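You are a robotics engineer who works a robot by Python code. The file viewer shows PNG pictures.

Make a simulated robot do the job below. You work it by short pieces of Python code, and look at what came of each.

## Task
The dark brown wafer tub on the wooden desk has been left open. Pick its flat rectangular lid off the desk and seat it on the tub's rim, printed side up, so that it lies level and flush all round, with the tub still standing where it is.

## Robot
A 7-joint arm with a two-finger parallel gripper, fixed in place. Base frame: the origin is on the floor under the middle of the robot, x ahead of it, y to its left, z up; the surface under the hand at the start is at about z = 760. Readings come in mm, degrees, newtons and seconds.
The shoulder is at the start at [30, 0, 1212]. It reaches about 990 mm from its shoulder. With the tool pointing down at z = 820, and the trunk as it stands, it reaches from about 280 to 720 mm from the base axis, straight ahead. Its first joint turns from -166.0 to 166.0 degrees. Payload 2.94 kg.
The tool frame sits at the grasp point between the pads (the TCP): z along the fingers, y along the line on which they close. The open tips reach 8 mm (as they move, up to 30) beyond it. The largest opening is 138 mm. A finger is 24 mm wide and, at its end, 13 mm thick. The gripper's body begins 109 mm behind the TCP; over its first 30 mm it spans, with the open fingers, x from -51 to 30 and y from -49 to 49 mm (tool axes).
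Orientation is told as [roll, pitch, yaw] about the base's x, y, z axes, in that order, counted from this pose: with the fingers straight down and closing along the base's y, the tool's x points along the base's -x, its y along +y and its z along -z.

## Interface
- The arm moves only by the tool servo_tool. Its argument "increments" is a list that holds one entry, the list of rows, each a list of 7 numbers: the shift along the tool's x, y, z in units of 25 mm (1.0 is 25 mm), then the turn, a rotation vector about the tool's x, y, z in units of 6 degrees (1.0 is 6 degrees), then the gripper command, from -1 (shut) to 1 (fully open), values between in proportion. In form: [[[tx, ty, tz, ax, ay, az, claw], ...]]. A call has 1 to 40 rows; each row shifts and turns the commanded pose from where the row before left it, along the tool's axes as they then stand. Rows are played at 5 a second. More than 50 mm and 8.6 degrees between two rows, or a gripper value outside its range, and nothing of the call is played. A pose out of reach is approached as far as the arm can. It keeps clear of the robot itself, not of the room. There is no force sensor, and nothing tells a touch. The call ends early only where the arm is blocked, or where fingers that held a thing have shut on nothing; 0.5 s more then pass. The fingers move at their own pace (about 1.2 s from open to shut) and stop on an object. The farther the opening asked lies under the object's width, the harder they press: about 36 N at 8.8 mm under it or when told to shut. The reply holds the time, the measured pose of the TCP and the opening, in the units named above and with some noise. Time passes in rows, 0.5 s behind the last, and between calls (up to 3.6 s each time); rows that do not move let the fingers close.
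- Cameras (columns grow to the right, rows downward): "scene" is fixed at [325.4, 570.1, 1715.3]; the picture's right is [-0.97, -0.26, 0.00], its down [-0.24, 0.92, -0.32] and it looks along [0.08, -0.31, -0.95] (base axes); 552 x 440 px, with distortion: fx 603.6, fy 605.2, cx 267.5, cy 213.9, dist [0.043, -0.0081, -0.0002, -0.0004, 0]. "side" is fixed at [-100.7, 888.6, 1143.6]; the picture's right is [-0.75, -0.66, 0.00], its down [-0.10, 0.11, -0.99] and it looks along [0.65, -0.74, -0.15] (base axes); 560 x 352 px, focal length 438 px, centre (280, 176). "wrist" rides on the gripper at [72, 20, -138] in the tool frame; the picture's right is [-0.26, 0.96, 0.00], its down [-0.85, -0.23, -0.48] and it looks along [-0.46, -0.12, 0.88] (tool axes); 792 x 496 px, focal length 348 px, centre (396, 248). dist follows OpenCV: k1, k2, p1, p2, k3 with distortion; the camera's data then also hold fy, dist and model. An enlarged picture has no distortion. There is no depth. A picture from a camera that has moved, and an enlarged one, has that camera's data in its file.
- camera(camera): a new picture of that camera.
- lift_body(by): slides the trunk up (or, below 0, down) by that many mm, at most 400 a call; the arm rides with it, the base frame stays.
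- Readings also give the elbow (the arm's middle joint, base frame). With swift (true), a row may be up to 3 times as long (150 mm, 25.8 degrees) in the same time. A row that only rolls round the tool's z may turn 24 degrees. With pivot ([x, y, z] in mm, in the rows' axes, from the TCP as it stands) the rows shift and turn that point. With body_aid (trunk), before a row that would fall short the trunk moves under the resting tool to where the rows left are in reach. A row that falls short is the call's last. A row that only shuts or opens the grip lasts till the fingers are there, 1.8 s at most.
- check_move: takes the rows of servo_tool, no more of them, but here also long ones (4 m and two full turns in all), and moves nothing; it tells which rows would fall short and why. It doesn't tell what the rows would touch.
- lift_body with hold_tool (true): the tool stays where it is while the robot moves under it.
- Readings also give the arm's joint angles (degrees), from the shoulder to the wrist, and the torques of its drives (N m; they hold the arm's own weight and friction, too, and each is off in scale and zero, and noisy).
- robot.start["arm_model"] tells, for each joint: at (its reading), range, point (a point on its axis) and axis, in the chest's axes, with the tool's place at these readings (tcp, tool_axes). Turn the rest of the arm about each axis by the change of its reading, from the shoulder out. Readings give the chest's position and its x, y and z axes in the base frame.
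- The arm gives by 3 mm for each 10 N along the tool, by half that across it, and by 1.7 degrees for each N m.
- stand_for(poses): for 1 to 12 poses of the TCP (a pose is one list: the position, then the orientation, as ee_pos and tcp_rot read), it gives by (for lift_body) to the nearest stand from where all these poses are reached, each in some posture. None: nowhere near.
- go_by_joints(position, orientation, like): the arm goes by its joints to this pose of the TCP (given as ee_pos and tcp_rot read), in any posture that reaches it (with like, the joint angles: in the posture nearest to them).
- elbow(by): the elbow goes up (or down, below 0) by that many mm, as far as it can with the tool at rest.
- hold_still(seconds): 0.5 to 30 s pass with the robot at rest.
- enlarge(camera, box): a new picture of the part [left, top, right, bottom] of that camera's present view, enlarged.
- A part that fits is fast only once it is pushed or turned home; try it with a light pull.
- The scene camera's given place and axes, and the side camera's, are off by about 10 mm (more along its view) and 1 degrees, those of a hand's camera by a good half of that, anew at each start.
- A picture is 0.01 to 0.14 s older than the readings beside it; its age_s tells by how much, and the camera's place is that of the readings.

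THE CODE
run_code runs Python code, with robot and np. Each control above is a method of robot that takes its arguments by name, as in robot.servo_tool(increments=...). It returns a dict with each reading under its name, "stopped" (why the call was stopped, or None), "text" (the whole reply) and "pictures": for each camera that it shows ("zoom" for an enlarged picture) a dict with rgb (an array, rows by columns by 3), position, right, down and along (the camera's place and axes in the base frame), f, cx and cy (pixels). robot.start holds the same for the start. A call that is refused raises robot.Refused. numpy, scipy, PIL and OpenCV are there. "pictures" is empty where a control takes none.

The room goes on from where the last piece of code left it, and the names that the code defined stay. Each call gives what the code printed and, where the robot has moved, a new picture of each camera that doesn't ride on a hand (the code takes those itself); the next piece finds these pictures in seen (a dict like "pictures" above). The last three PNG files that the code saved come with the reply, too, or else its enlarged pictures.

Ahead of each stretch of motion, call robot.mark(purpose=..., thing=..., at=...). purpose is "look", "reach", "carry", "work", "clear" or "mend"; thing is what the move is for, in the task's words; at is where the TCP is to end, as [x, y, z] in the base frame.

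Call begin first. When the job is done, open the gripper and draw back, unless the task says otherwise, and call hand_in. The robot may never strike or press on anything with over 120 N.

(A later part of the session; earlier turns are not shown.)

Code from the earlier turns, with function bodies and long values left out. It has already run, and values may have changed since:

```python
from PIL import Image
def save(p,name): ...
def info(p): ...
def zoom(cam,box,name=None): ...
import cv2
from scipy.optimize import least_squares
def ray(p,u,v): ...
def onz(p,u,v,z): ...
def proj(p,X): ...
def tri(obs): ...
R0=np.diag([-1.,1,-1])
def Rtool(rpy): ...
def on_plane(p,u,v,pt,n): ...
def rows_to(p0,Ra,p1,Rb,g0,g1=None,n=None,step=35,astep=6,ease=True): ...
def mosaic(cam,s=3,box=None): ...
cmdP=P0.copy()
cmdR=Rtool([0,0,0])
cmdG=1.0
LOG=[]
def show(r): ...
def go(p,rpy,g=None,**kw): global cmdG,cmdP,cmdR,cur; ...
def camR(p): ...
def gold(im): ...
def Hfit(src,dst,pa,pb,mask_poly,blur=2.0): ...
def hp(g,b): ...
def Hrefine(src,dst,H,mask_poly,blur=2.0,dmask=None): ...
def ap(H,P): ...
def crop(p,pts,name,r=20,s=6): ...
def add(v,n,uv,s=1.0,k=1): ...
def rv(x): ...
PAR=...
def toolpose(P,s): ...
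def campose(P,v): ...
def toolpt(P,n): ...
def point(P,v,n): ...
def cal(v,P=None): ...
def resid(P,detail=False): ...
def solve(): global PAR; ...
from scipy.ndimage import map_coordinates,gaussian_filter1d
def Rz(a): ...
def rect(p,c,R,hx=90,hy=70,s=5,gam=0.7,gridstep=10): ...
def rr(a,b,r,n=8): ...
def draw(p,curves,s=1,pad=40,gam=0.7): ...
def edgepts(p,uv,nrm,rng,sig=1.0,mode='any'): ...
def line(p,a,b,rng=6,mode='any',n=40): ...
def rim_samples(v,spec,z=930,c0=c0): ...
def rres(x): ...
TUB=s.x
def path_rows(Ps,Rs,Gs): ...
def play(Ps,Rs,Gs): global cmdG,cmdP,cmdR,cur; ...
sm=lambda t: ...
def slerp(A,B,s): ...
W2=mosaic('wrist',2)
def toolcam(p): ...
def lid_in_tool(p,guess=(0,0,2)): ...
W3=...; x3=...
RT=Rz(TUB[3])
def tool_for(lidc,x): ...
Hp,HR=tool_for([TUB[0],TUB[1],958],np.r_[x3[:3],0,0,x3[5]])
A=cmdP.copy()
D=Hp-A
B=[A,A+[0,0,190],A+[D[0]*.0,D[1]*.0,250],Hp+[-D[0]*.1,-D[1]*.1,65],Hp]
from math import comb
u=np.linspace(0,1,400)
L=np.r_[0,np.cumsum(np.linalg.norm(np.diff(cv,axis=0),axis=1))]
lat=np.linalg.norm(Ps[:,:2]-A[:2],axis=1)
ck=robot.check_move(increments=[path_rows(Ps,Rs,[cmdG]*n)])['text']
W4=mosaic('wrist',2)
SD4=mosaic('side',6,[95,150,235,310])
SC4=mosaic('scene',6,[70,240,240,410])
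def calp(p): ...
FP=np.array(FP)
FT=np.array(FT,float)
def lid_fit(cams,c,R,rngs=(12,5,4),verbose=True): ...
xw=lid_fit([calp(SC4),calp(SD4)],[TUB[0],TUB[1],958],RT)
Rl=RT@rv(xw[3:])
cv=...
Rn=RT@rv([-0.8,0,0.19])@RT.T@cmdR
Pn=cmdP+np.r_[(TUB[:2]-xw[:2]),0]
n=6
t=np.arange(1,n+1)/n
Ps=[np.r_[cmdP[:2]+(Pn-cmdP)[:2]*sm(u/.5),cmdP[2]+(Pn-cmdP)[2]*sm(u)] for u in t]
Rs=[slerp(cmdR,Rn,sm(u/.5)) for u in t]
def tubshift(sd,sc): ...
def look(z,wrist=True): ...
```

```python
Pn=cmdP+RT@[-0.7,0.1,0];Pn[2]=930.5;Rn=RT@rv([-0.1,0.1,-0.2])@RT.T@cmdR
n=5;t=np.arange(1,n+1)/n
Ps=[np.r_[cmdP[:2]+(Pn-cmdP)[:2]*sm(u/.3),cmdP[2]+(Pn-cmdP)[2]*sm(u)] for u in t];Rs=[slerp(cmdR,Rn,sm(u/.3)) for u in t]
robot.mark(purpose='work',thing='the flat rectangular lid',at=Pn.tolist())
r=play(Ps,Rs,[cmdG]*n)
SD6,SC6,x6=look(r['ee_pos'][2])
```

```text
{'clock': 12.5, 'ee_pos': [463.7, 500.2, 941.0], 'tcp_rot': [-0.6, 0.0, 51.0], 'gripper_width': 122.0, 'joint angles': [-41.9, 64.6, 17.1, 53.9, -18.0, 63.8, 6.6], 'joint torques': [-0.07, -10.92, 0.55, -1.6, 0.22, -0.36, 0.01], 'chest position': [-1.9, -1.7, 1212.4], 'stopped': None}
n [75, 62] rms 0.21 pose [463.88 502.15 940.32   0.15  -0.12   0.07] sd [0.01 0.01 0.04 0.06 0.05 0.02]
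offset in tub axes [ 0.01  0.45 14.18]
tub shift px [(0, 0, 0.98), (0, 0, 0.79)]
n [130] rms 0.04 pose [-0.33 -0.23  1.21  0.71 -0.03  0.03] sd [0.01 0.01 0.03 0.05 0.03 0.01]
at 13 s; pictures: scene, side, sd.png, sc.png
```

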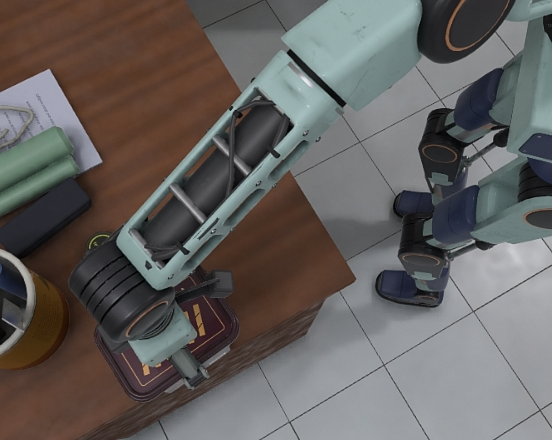

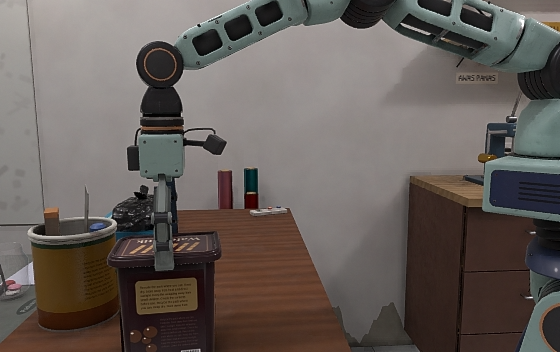

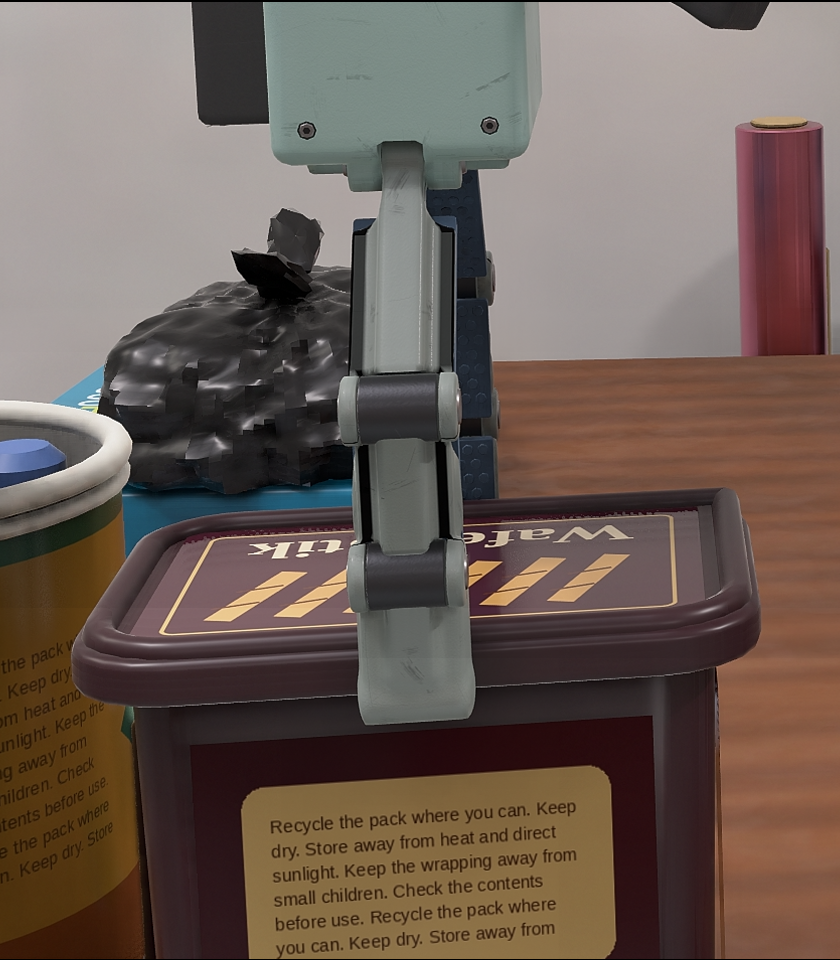

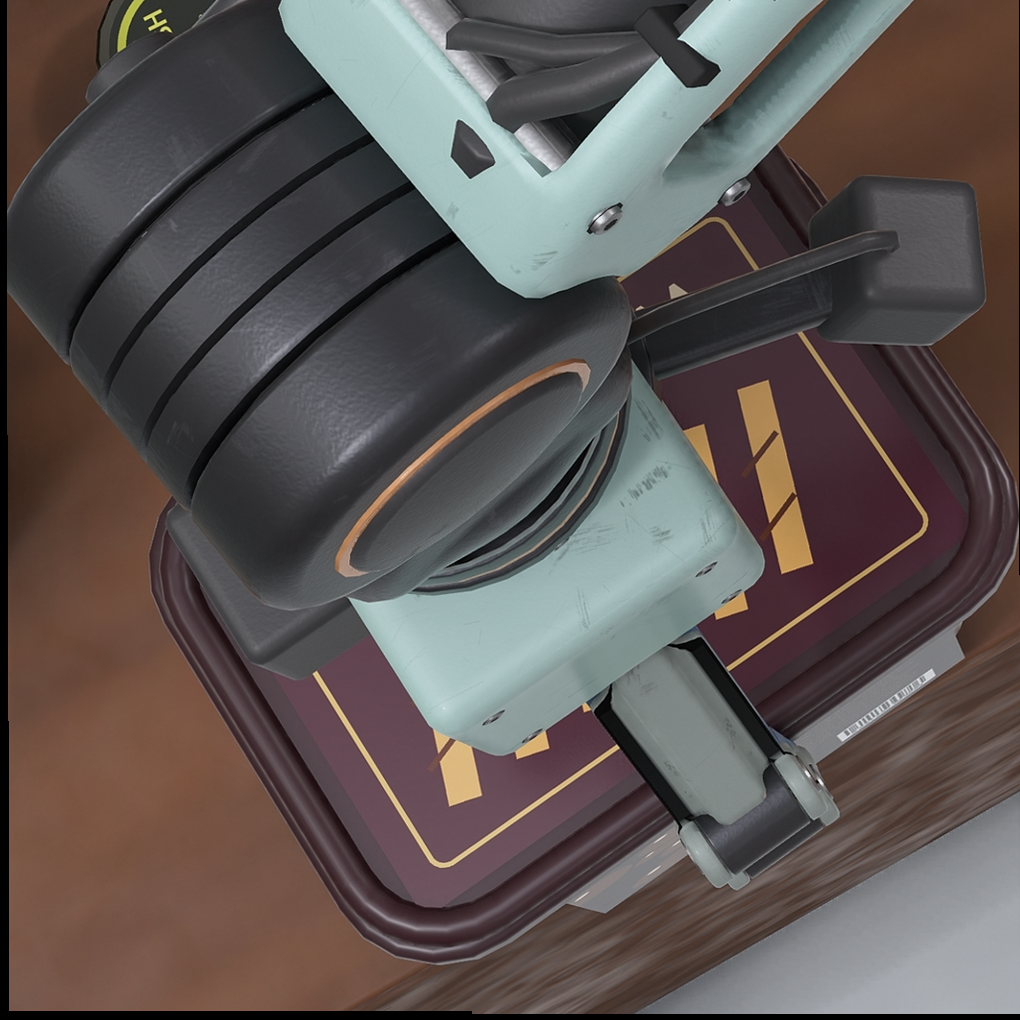

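```python
AM=robot.start['arm_model']
def jac(q):
    R=np.eye(3);t=np.zeros(3);ax=[];pt=[]
    for a0,a,p,n in zip(AM['at'],q,AM['point'],AM['axis']):
        p=np.array(p);n=np.array(n);ax.append(R@n);pt.append(R@p+t);Q=rv(n*(a-a0));t=t+R@(p-Q@p);R=R@Q
    tcp=R@AM['tcp']+t
    return np.array([np.cross(a,tcp-p)/1000 for a,p in zip(ax,pt)]),np.array(ax)
def force(r,r0):
    J,A=jac(r['joint angles']);d=np.array(r['joint torques'])-r0['joint torques']
    F=np.linalg.lstsq(J,d,rcond=None)[0];print('force on lid (tub axes)',RT.T@F,'res',d-J@F)
for i in(-2,-1):force(LOG[i][2],LOG[-3][2])
# rim top height and lid underside from the side camera
def hline(p,y,z,c,R,xs,rng=5):
    L=np.c_[xs,xs*0+y,xs*0+z]@R.T+c;uv=proj(p,L);e,s=edgepts(p,uv,[np.array([0,1.])]*len(xs),rng)
    return np.array([on_plane(p,*q,c+R@[0,y,0],R[:,1])[2] for q in e])
xs=np.array([-50,-40,-30,-22,22,30,40,50.])
print('rim far top',hline(cal('SDt'),-47.8,1.5,TUB[:3],RT));print('rim near top',hline(calp(SD4),47.2,1.5,TUB[:3],RT))
print('lid underside (hover) below print',xw[2]+0.95-hline(calp(SD4),59.5,-12,xw[:3],Rl,xs))
print('lid underside now',hline(calp(SD6),59.5,-12,x6[:3],RT,xs))
```

```text
force on lid (tub axes) [-0.2   0.49 -1.59] res [ 0.13  0.04  0.2  -0.04 -0.06  0.04 -0.06]
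force on lid (tub axes) [  0.5    1.17 -17.16] res [-0.11 -0.04 -0.11  0.05 -0.09 -0.04  0.15]
Traceback (most recent call last):
  File "code22", line 18, in <module>
    print('rim far top',hline(cal('SDt'),-47.8,1.5,TUB[:3],RT));print('rim near top',hline(calp(SD4),47.2,1.5,TUB[:3],RT))
                        ~~~~~^^^^^^^^^^^^^^^^^^^^^^^^^^^^^^^^^
TypeError: hline() missing 1 required positional argument: 'xs'
at 13 s; pictures: none, as the robot has not moved
```

```python
print('rim far top',hline(cal('SDt'),-47.8,1.5,TUB[:3],RT,xs));print('rim near top',hline(calp(SD4),47.2,1.5,TUB[:3],RT,xs))
print('lid underside (hover) below print',xw[2]+0.95-hline(calp(SD4),59.5,-12,xw[:3],Rl,xs))
print('lid underside now',hline(calp(SD6),59.5,-12,x6[:3],RT,xs))
```

```text
rim far top [927.78 927.64 927.56 927.64 928.21 928.21 928.21 928.21]
rim near top [928.22 928.28 928.21 928.28 928.33 928.2  928.26 928.39]
lid underside (hover) below print [12.33 12.33 12.22 12.28 12.32 12.32 12.27 12.28]
lid underside now [928.25 928.32 928.32 928.32 928.38 928.38 928.38 928.44]
at 13 s; pictures: none, as the robot has not moved
```

```python
FREE=LOG[-3][2]
Pn=cmdP.copy();Pn[2]=920.5
robot.mark(purpose='work',thing='the flat rectangular lid',at=Pn.tolist())
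r=go(Pn,cmdR,n=4);force(r,FREE)
SD7,SC7,x7=look(940)
```

```text
{'clock': 13.6, 'ee_pos': [463.1, 501.5, 939.2], 'tcp_rot': [-0.8, -0.9, 50.9], 'gripper_width': 122.0, 'joint angles': [-41.9, 64.5, 16.9, 54.5, -18.1, 62.5, 6.8], 'joint torques': [0.71, -2.97, -0.42, -0.08, 0.05, -1.48, -0.23], 'chest position': [-3.0, -2.6, 1212.2], 'stopped': None}
force on lid (tub axes) [  6.78   0.16 -31.4 ] res [ 0.14  0.22  0.21 -0.42  0.1   0.4  -0.09]
n [74, 62] rms 0.22 pose [464.02 502.39 940.27   0.12  -0.06   0.02] sd [0.01 0.01 0.04 0.06 0.05 0.02]
offset in tub axes [ 0.29  0.49 14.13]
tub shift px [(-1, 0, 0.94), (0, 1, 0.79)]
n [130] rms 0.04 pose [-0.21 -0.22 -0.62  0.8   0.88  0.09] sd [0.01 0.01 0.03 0.05 0.02 0.01]
at 14 s; pictures: scene, side, sd.png, sc.png
```

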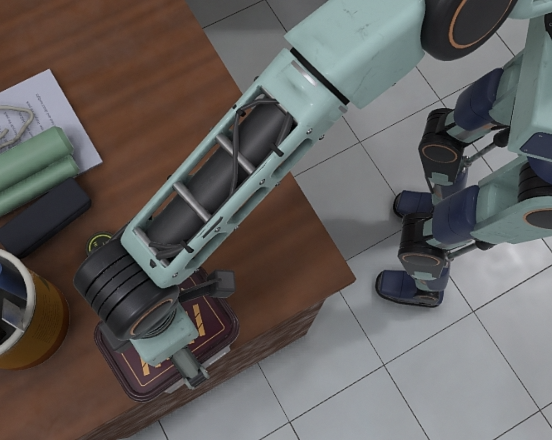

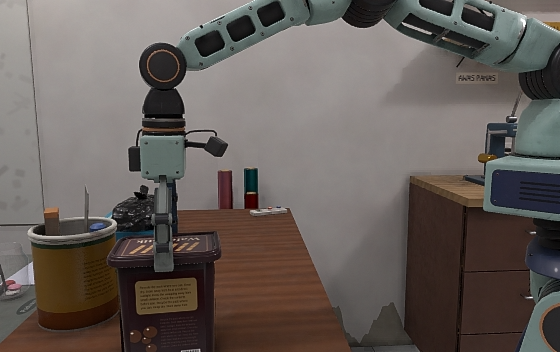

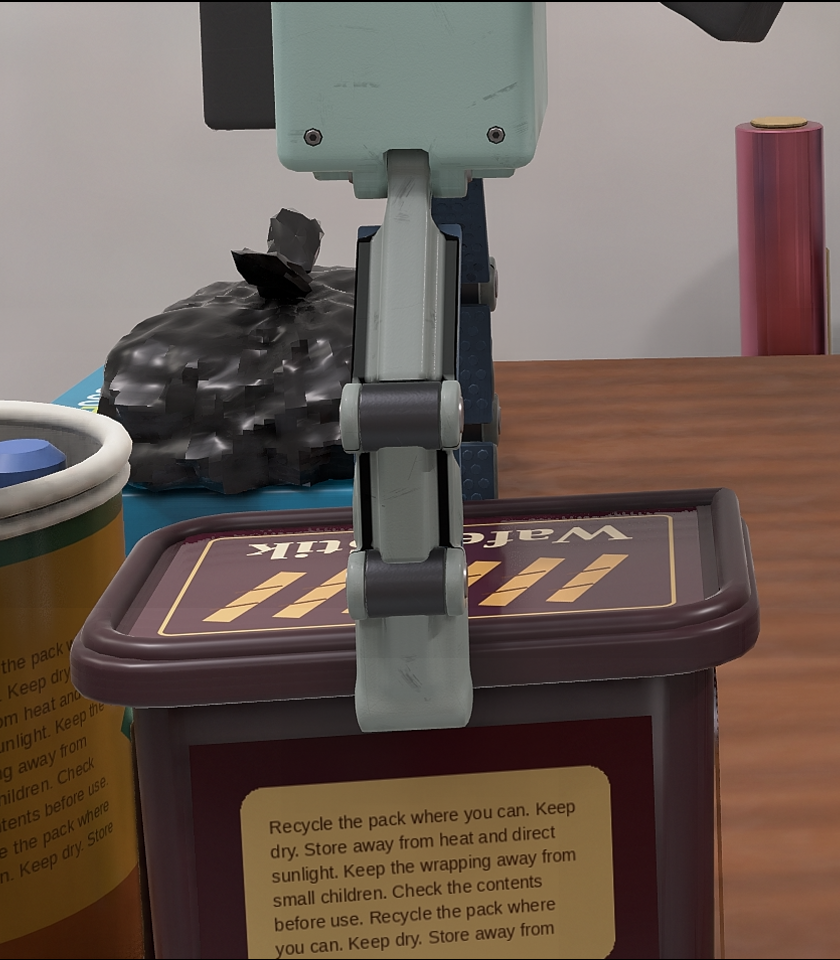

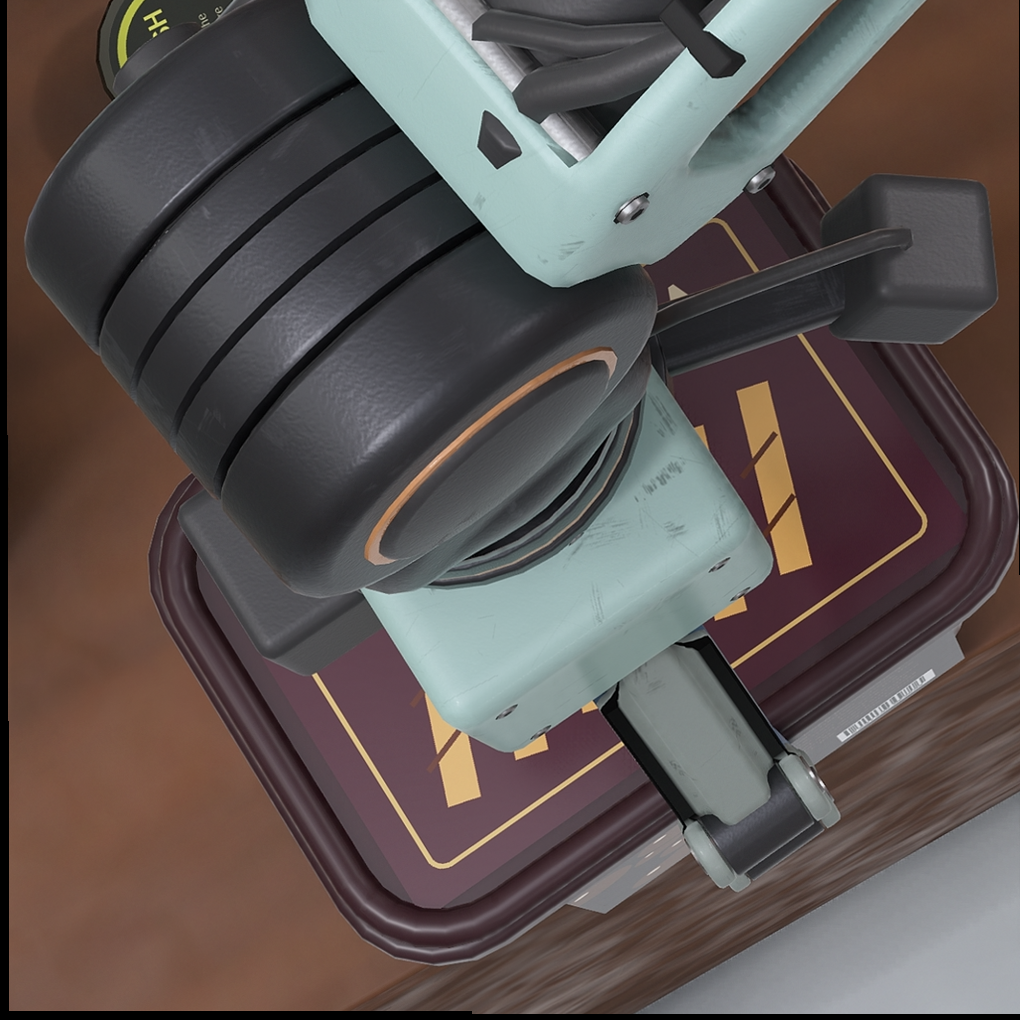

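```python
Pn=cmdP.copy();Pn[2]=941.5
robot.mark(purpose='work',thing='the flat rectangular lid',at=Pn.tolist())
r=go(Pn,cmdR,n=5);force(r,FREE)
SD8,SC8,x8=look(943)
```

```text
{'clock': 15.1, 'ee_pos': [462.9, 501.8, 942.7], 'tcp_rot': [-0.9, 0.1, 51.0], 'gripper_width': 121.3, 'joint angles': [-42.0, 63.9, 16.9, 54.6, -17.9, 63.7, 6.8], 'joint torques': [0.51, -21.69, 1.56, -6.63, -0.02, -0.13, -0.2], 'chest position': [1.6, 0.1, 1212.2], 'stopped': None}
force on lid (tub axes) [-0.17  0.47 -0.54] res [-0.01 -0.02  0.04  0.05 -0.13 -0.03 -0.06]
n [74, 61] rms 0.26 pose [463.59 502.36 943.09   0.13   0.73   0.09] sd [0.01 0.01 0.07 0.09 0.07 0.02]
offset in tub axes [ 0.    0.81 16.95]
tub shift px [(-1, 0, 0.97), (0, 1, 0.8)]
n [128] rms 0.04 pose [-0.11 -0.29 -0.92  0.78  0.81  0.07] sd [0.01 0.01 0.03 0.05 0.02 0.01]
at 15 s; pictures: scene, side, sd.png, sc.png
```

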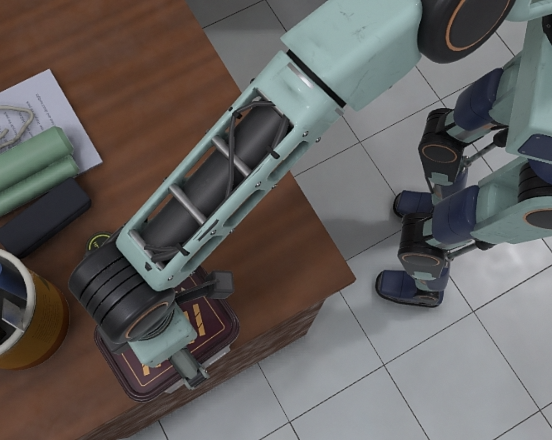

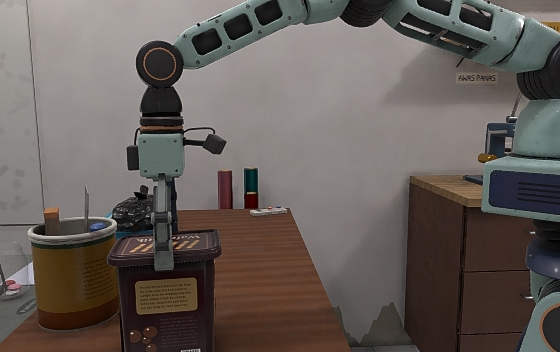

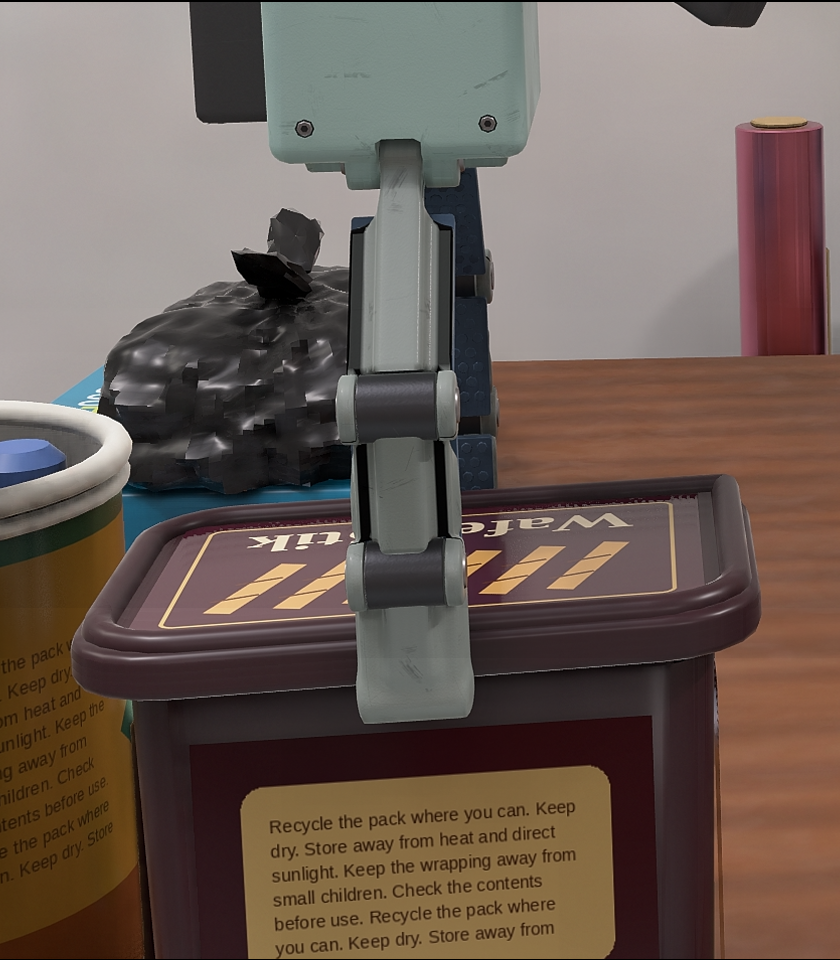

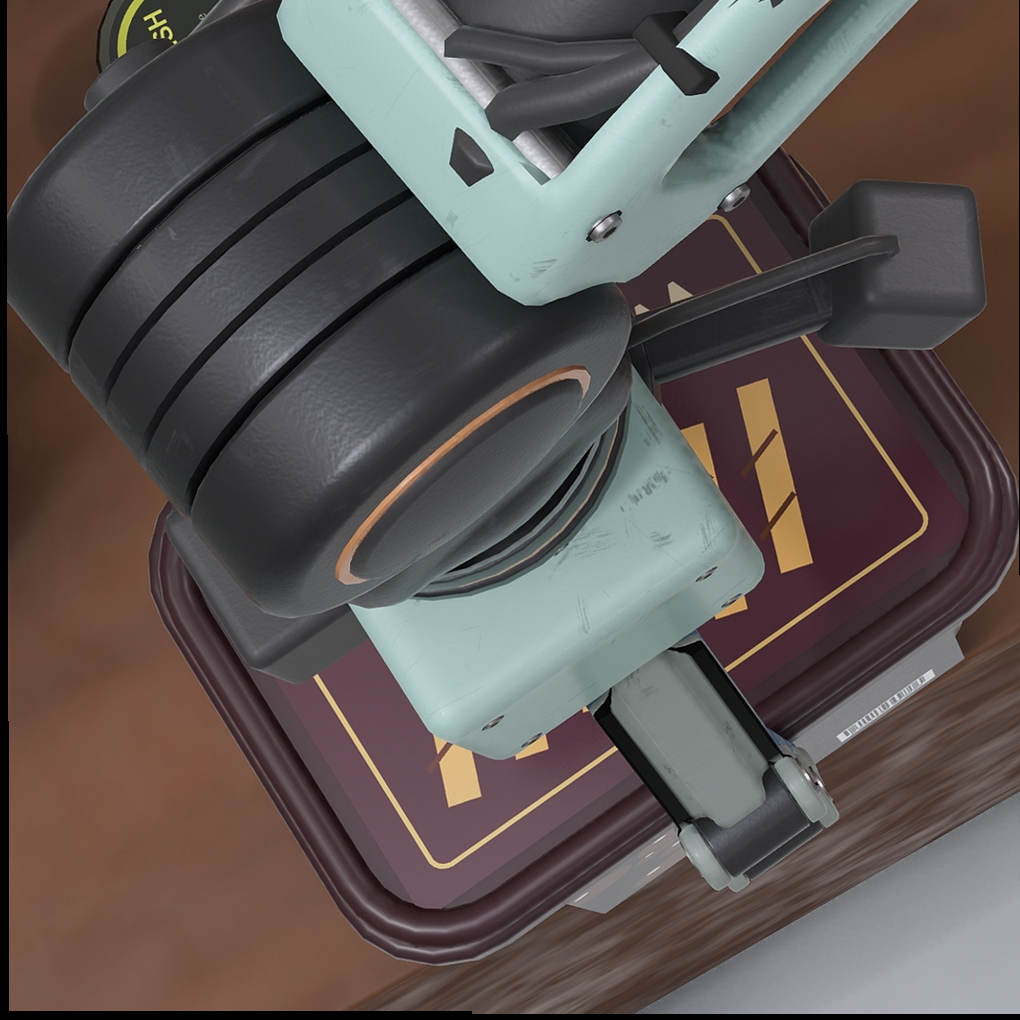

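```python
Pn=cmdP+RT@[0,-0.6,0];Pn[2]=936.8;Rn=RT@rv([0,-0.8,0])@RT.T@cmdR
robot.mark(purpose='carry',thing='the flat rectangular lid',at=Pn.tolist())
r=go(Pn,Rn,n=3);force(r,FREE)
SD9,SC9,x9=look(940.3)
```

```text
{'clock': 15.9, 'ee_pos': [463.7, 500.0, 939.7], 'tcp_rot': [-0.8, -0.9, 50.9], 'gripper_width': 121.3, 'joint angles': [-41.6, 63.5, 16.9, 56.3, -18.0, 61.7, 7.0], 'joint torques': [0.2, -19.77, 1.57, -6.92, 0.06, -0.12, -0.18], 'chest position': [1.2, -0.2, 1212.4], 'stopped': None}
force on lid (tub axes) [ 1.87  0.77 -3.87] res [-0.08  0.25  0.04 -0.51 -0.07  0.53 -0.04]
n [74, 62] rms 0.09 pose [463.47 501.05 940.4    0.14  -0.     0.02] sd [0.01 0.01 0.04 0.05 0.05 0.02]
offset in tub axes [-1.09  0.08 14.26]
tub shift px [(-1, 0, 0.99), (0, 1, 0.82)]
n [125] rms 0.04 pose [-0.11 -0.29 -0.92  0.78  0.81  0.08] sd [0.01 0.01 0.03 0.05 0.02 0.01]
at 16 s; pictures: scene, side, sd.png, sc.png
```

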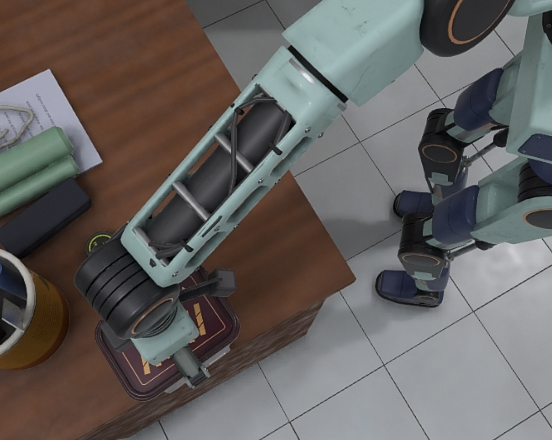

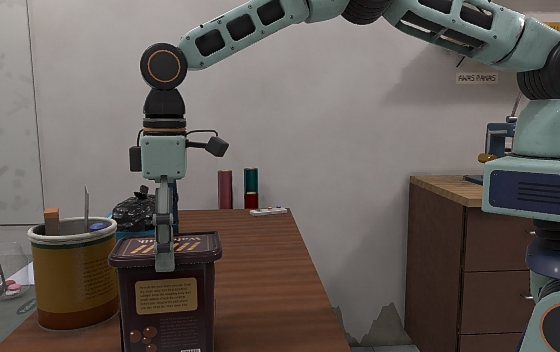

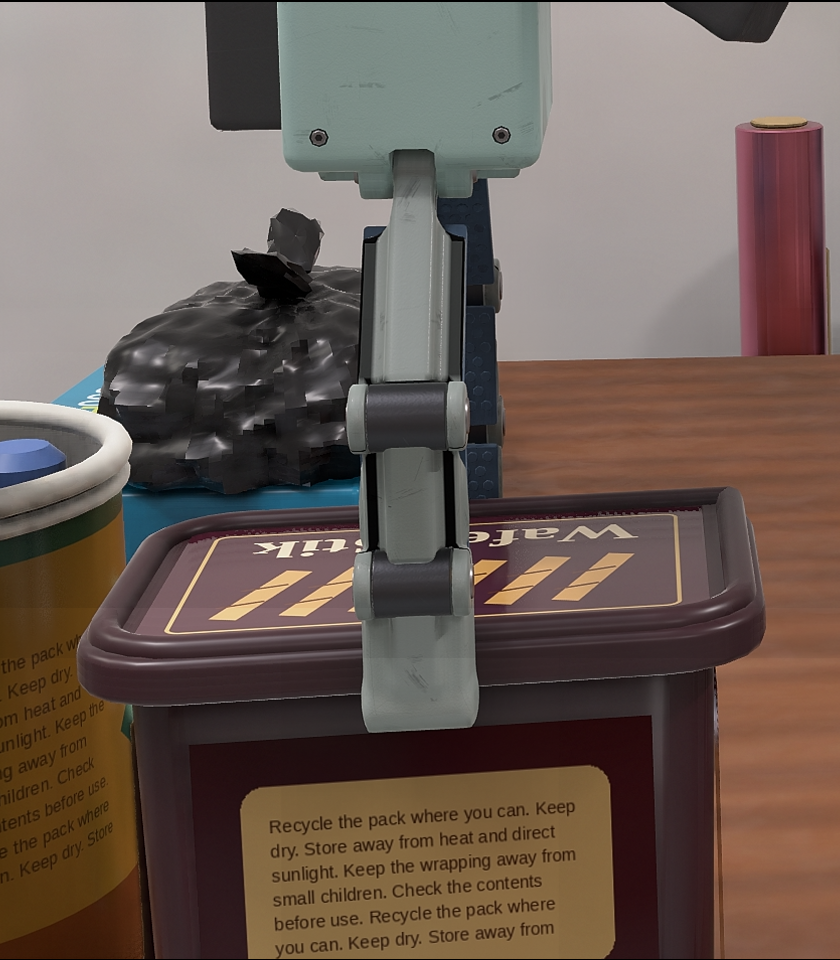

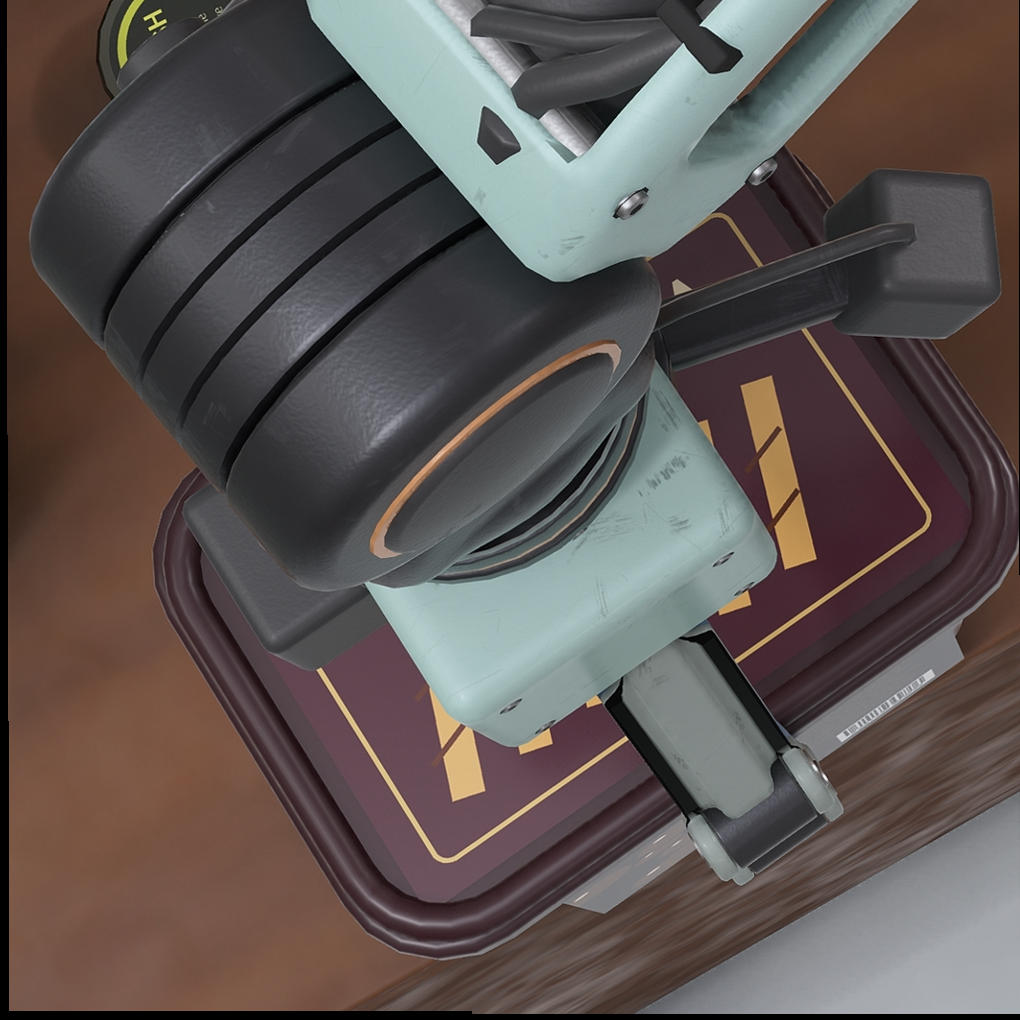

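```python
Up=cmdP+[-15,-20,120];n=7;t=np.arange(1,n+1)/n
Ps=[cmdP]*3+[np.r_[cmdP[:2]+(Up-cmdP)[:2]*sm((u-.3)/.7),cmdP[2]+120*sm(u)] for u in t]
robot.mark(purpose='clear',thing='the flat rectangular lid',at=Up.tolist())
r=play(Ps,[cmdR]*len(Ps),[0.85,1,1]+[1]*n)
sd=mosaic('side',6,[95,150,235,310]);sc=mosaic('scene',6,[70,240,240,410])
x=lid_fit([calp(sc),calp(sd)],[TUB[0],TUB[1],940.3],RT);print('offset',RT.T@(x[:3]-TUB[:3]));tubshift(sd,sc)
print('underside',hline(calp(sd),59.5,-12,x[:3],RT,xs))
w=robot.camera(camera='wrist')['pictures']['wrist']
save(sd,'sd.png');save(sc,'sc.png');save(w,'w.png')
```

```text
{'clock': 18.8, 'ee_pos': [450.0, 479.2, 1057.0], 'tcp_rot': [-0.8, -0.9, 50.9], 'gripper_width': 138.1, 'joint angles': [-38.9, 50.3, 20.3, 62.2, -17.4, 69.4, 7.3], 'joint torques': [0.56, -19.81, 2.17, -6.98, 0.1, 0.03, -0.2], 'chest position': [0.3, 0.4, 1211.4], 'stopped': None}
n [89, 58] rms 0.19 pose [463.73 501.43 939.92   0.21  -0.57   0.06] sd [0.02 0.02 0.2  0.06 0.19 0.02]
offset [-0.64  0.12 13.78]
tub shift px [(-1, 0, 0.98), (15, -10, 0.3)]
underside [928.3  928.3  928.42 928.42 928.42 928.48 928.41 928.41]
at 19 s; pictures: scene, side, sd.png, sc.png, w.png
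```

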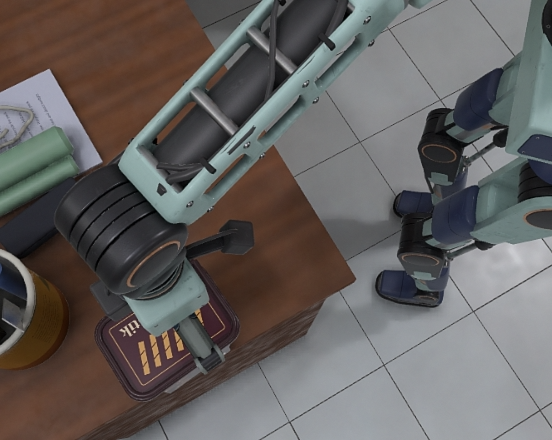

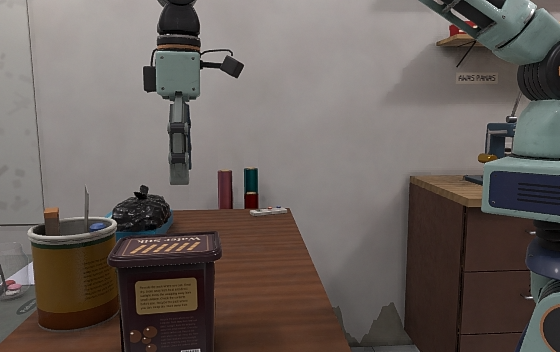

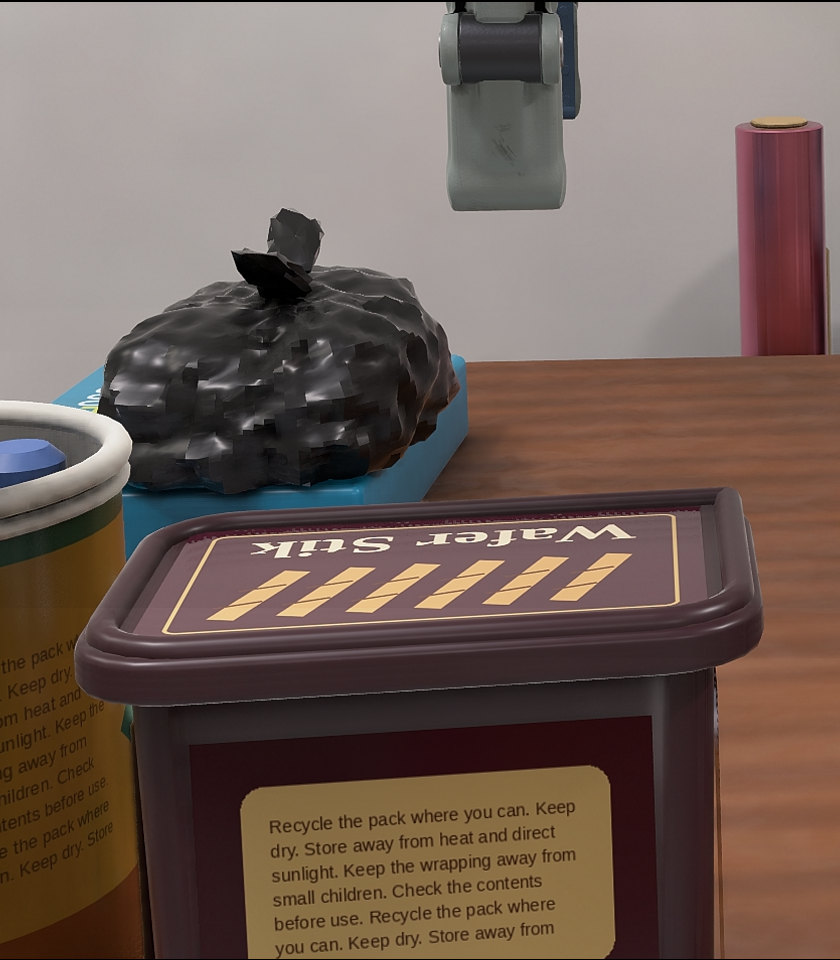

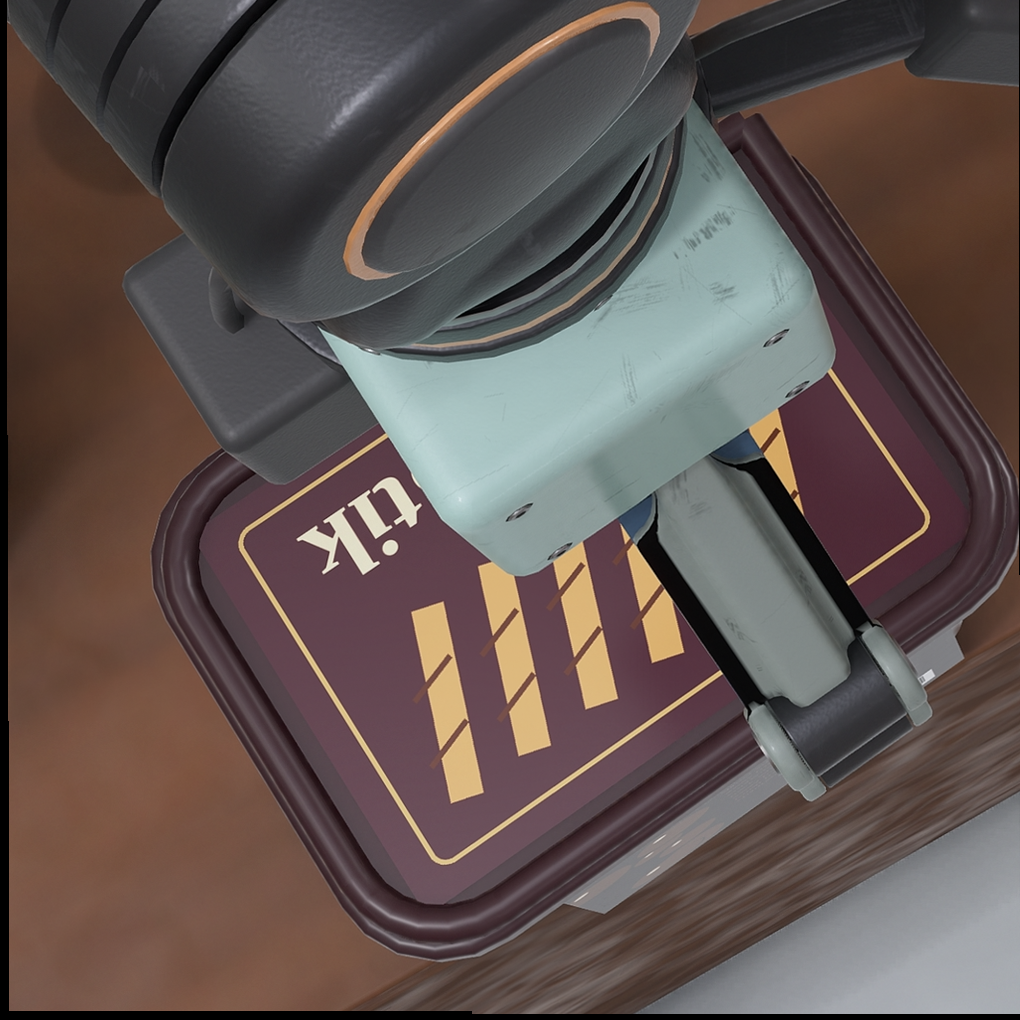

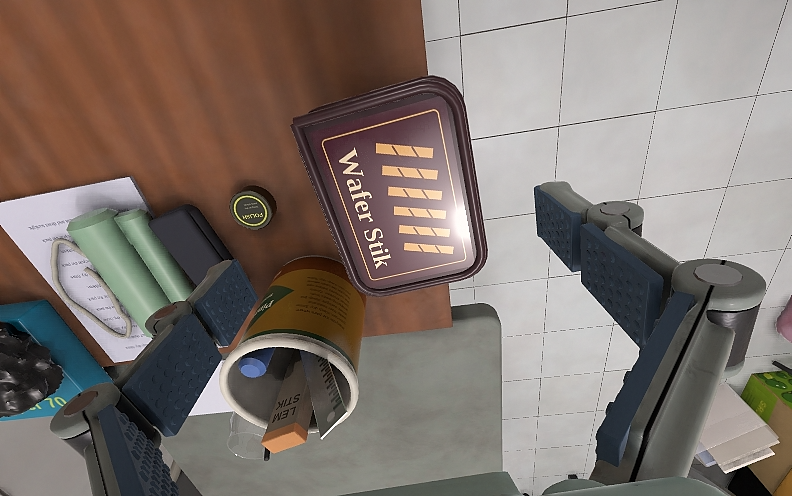

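Request:
hand_in()

```text
Handed in.
```

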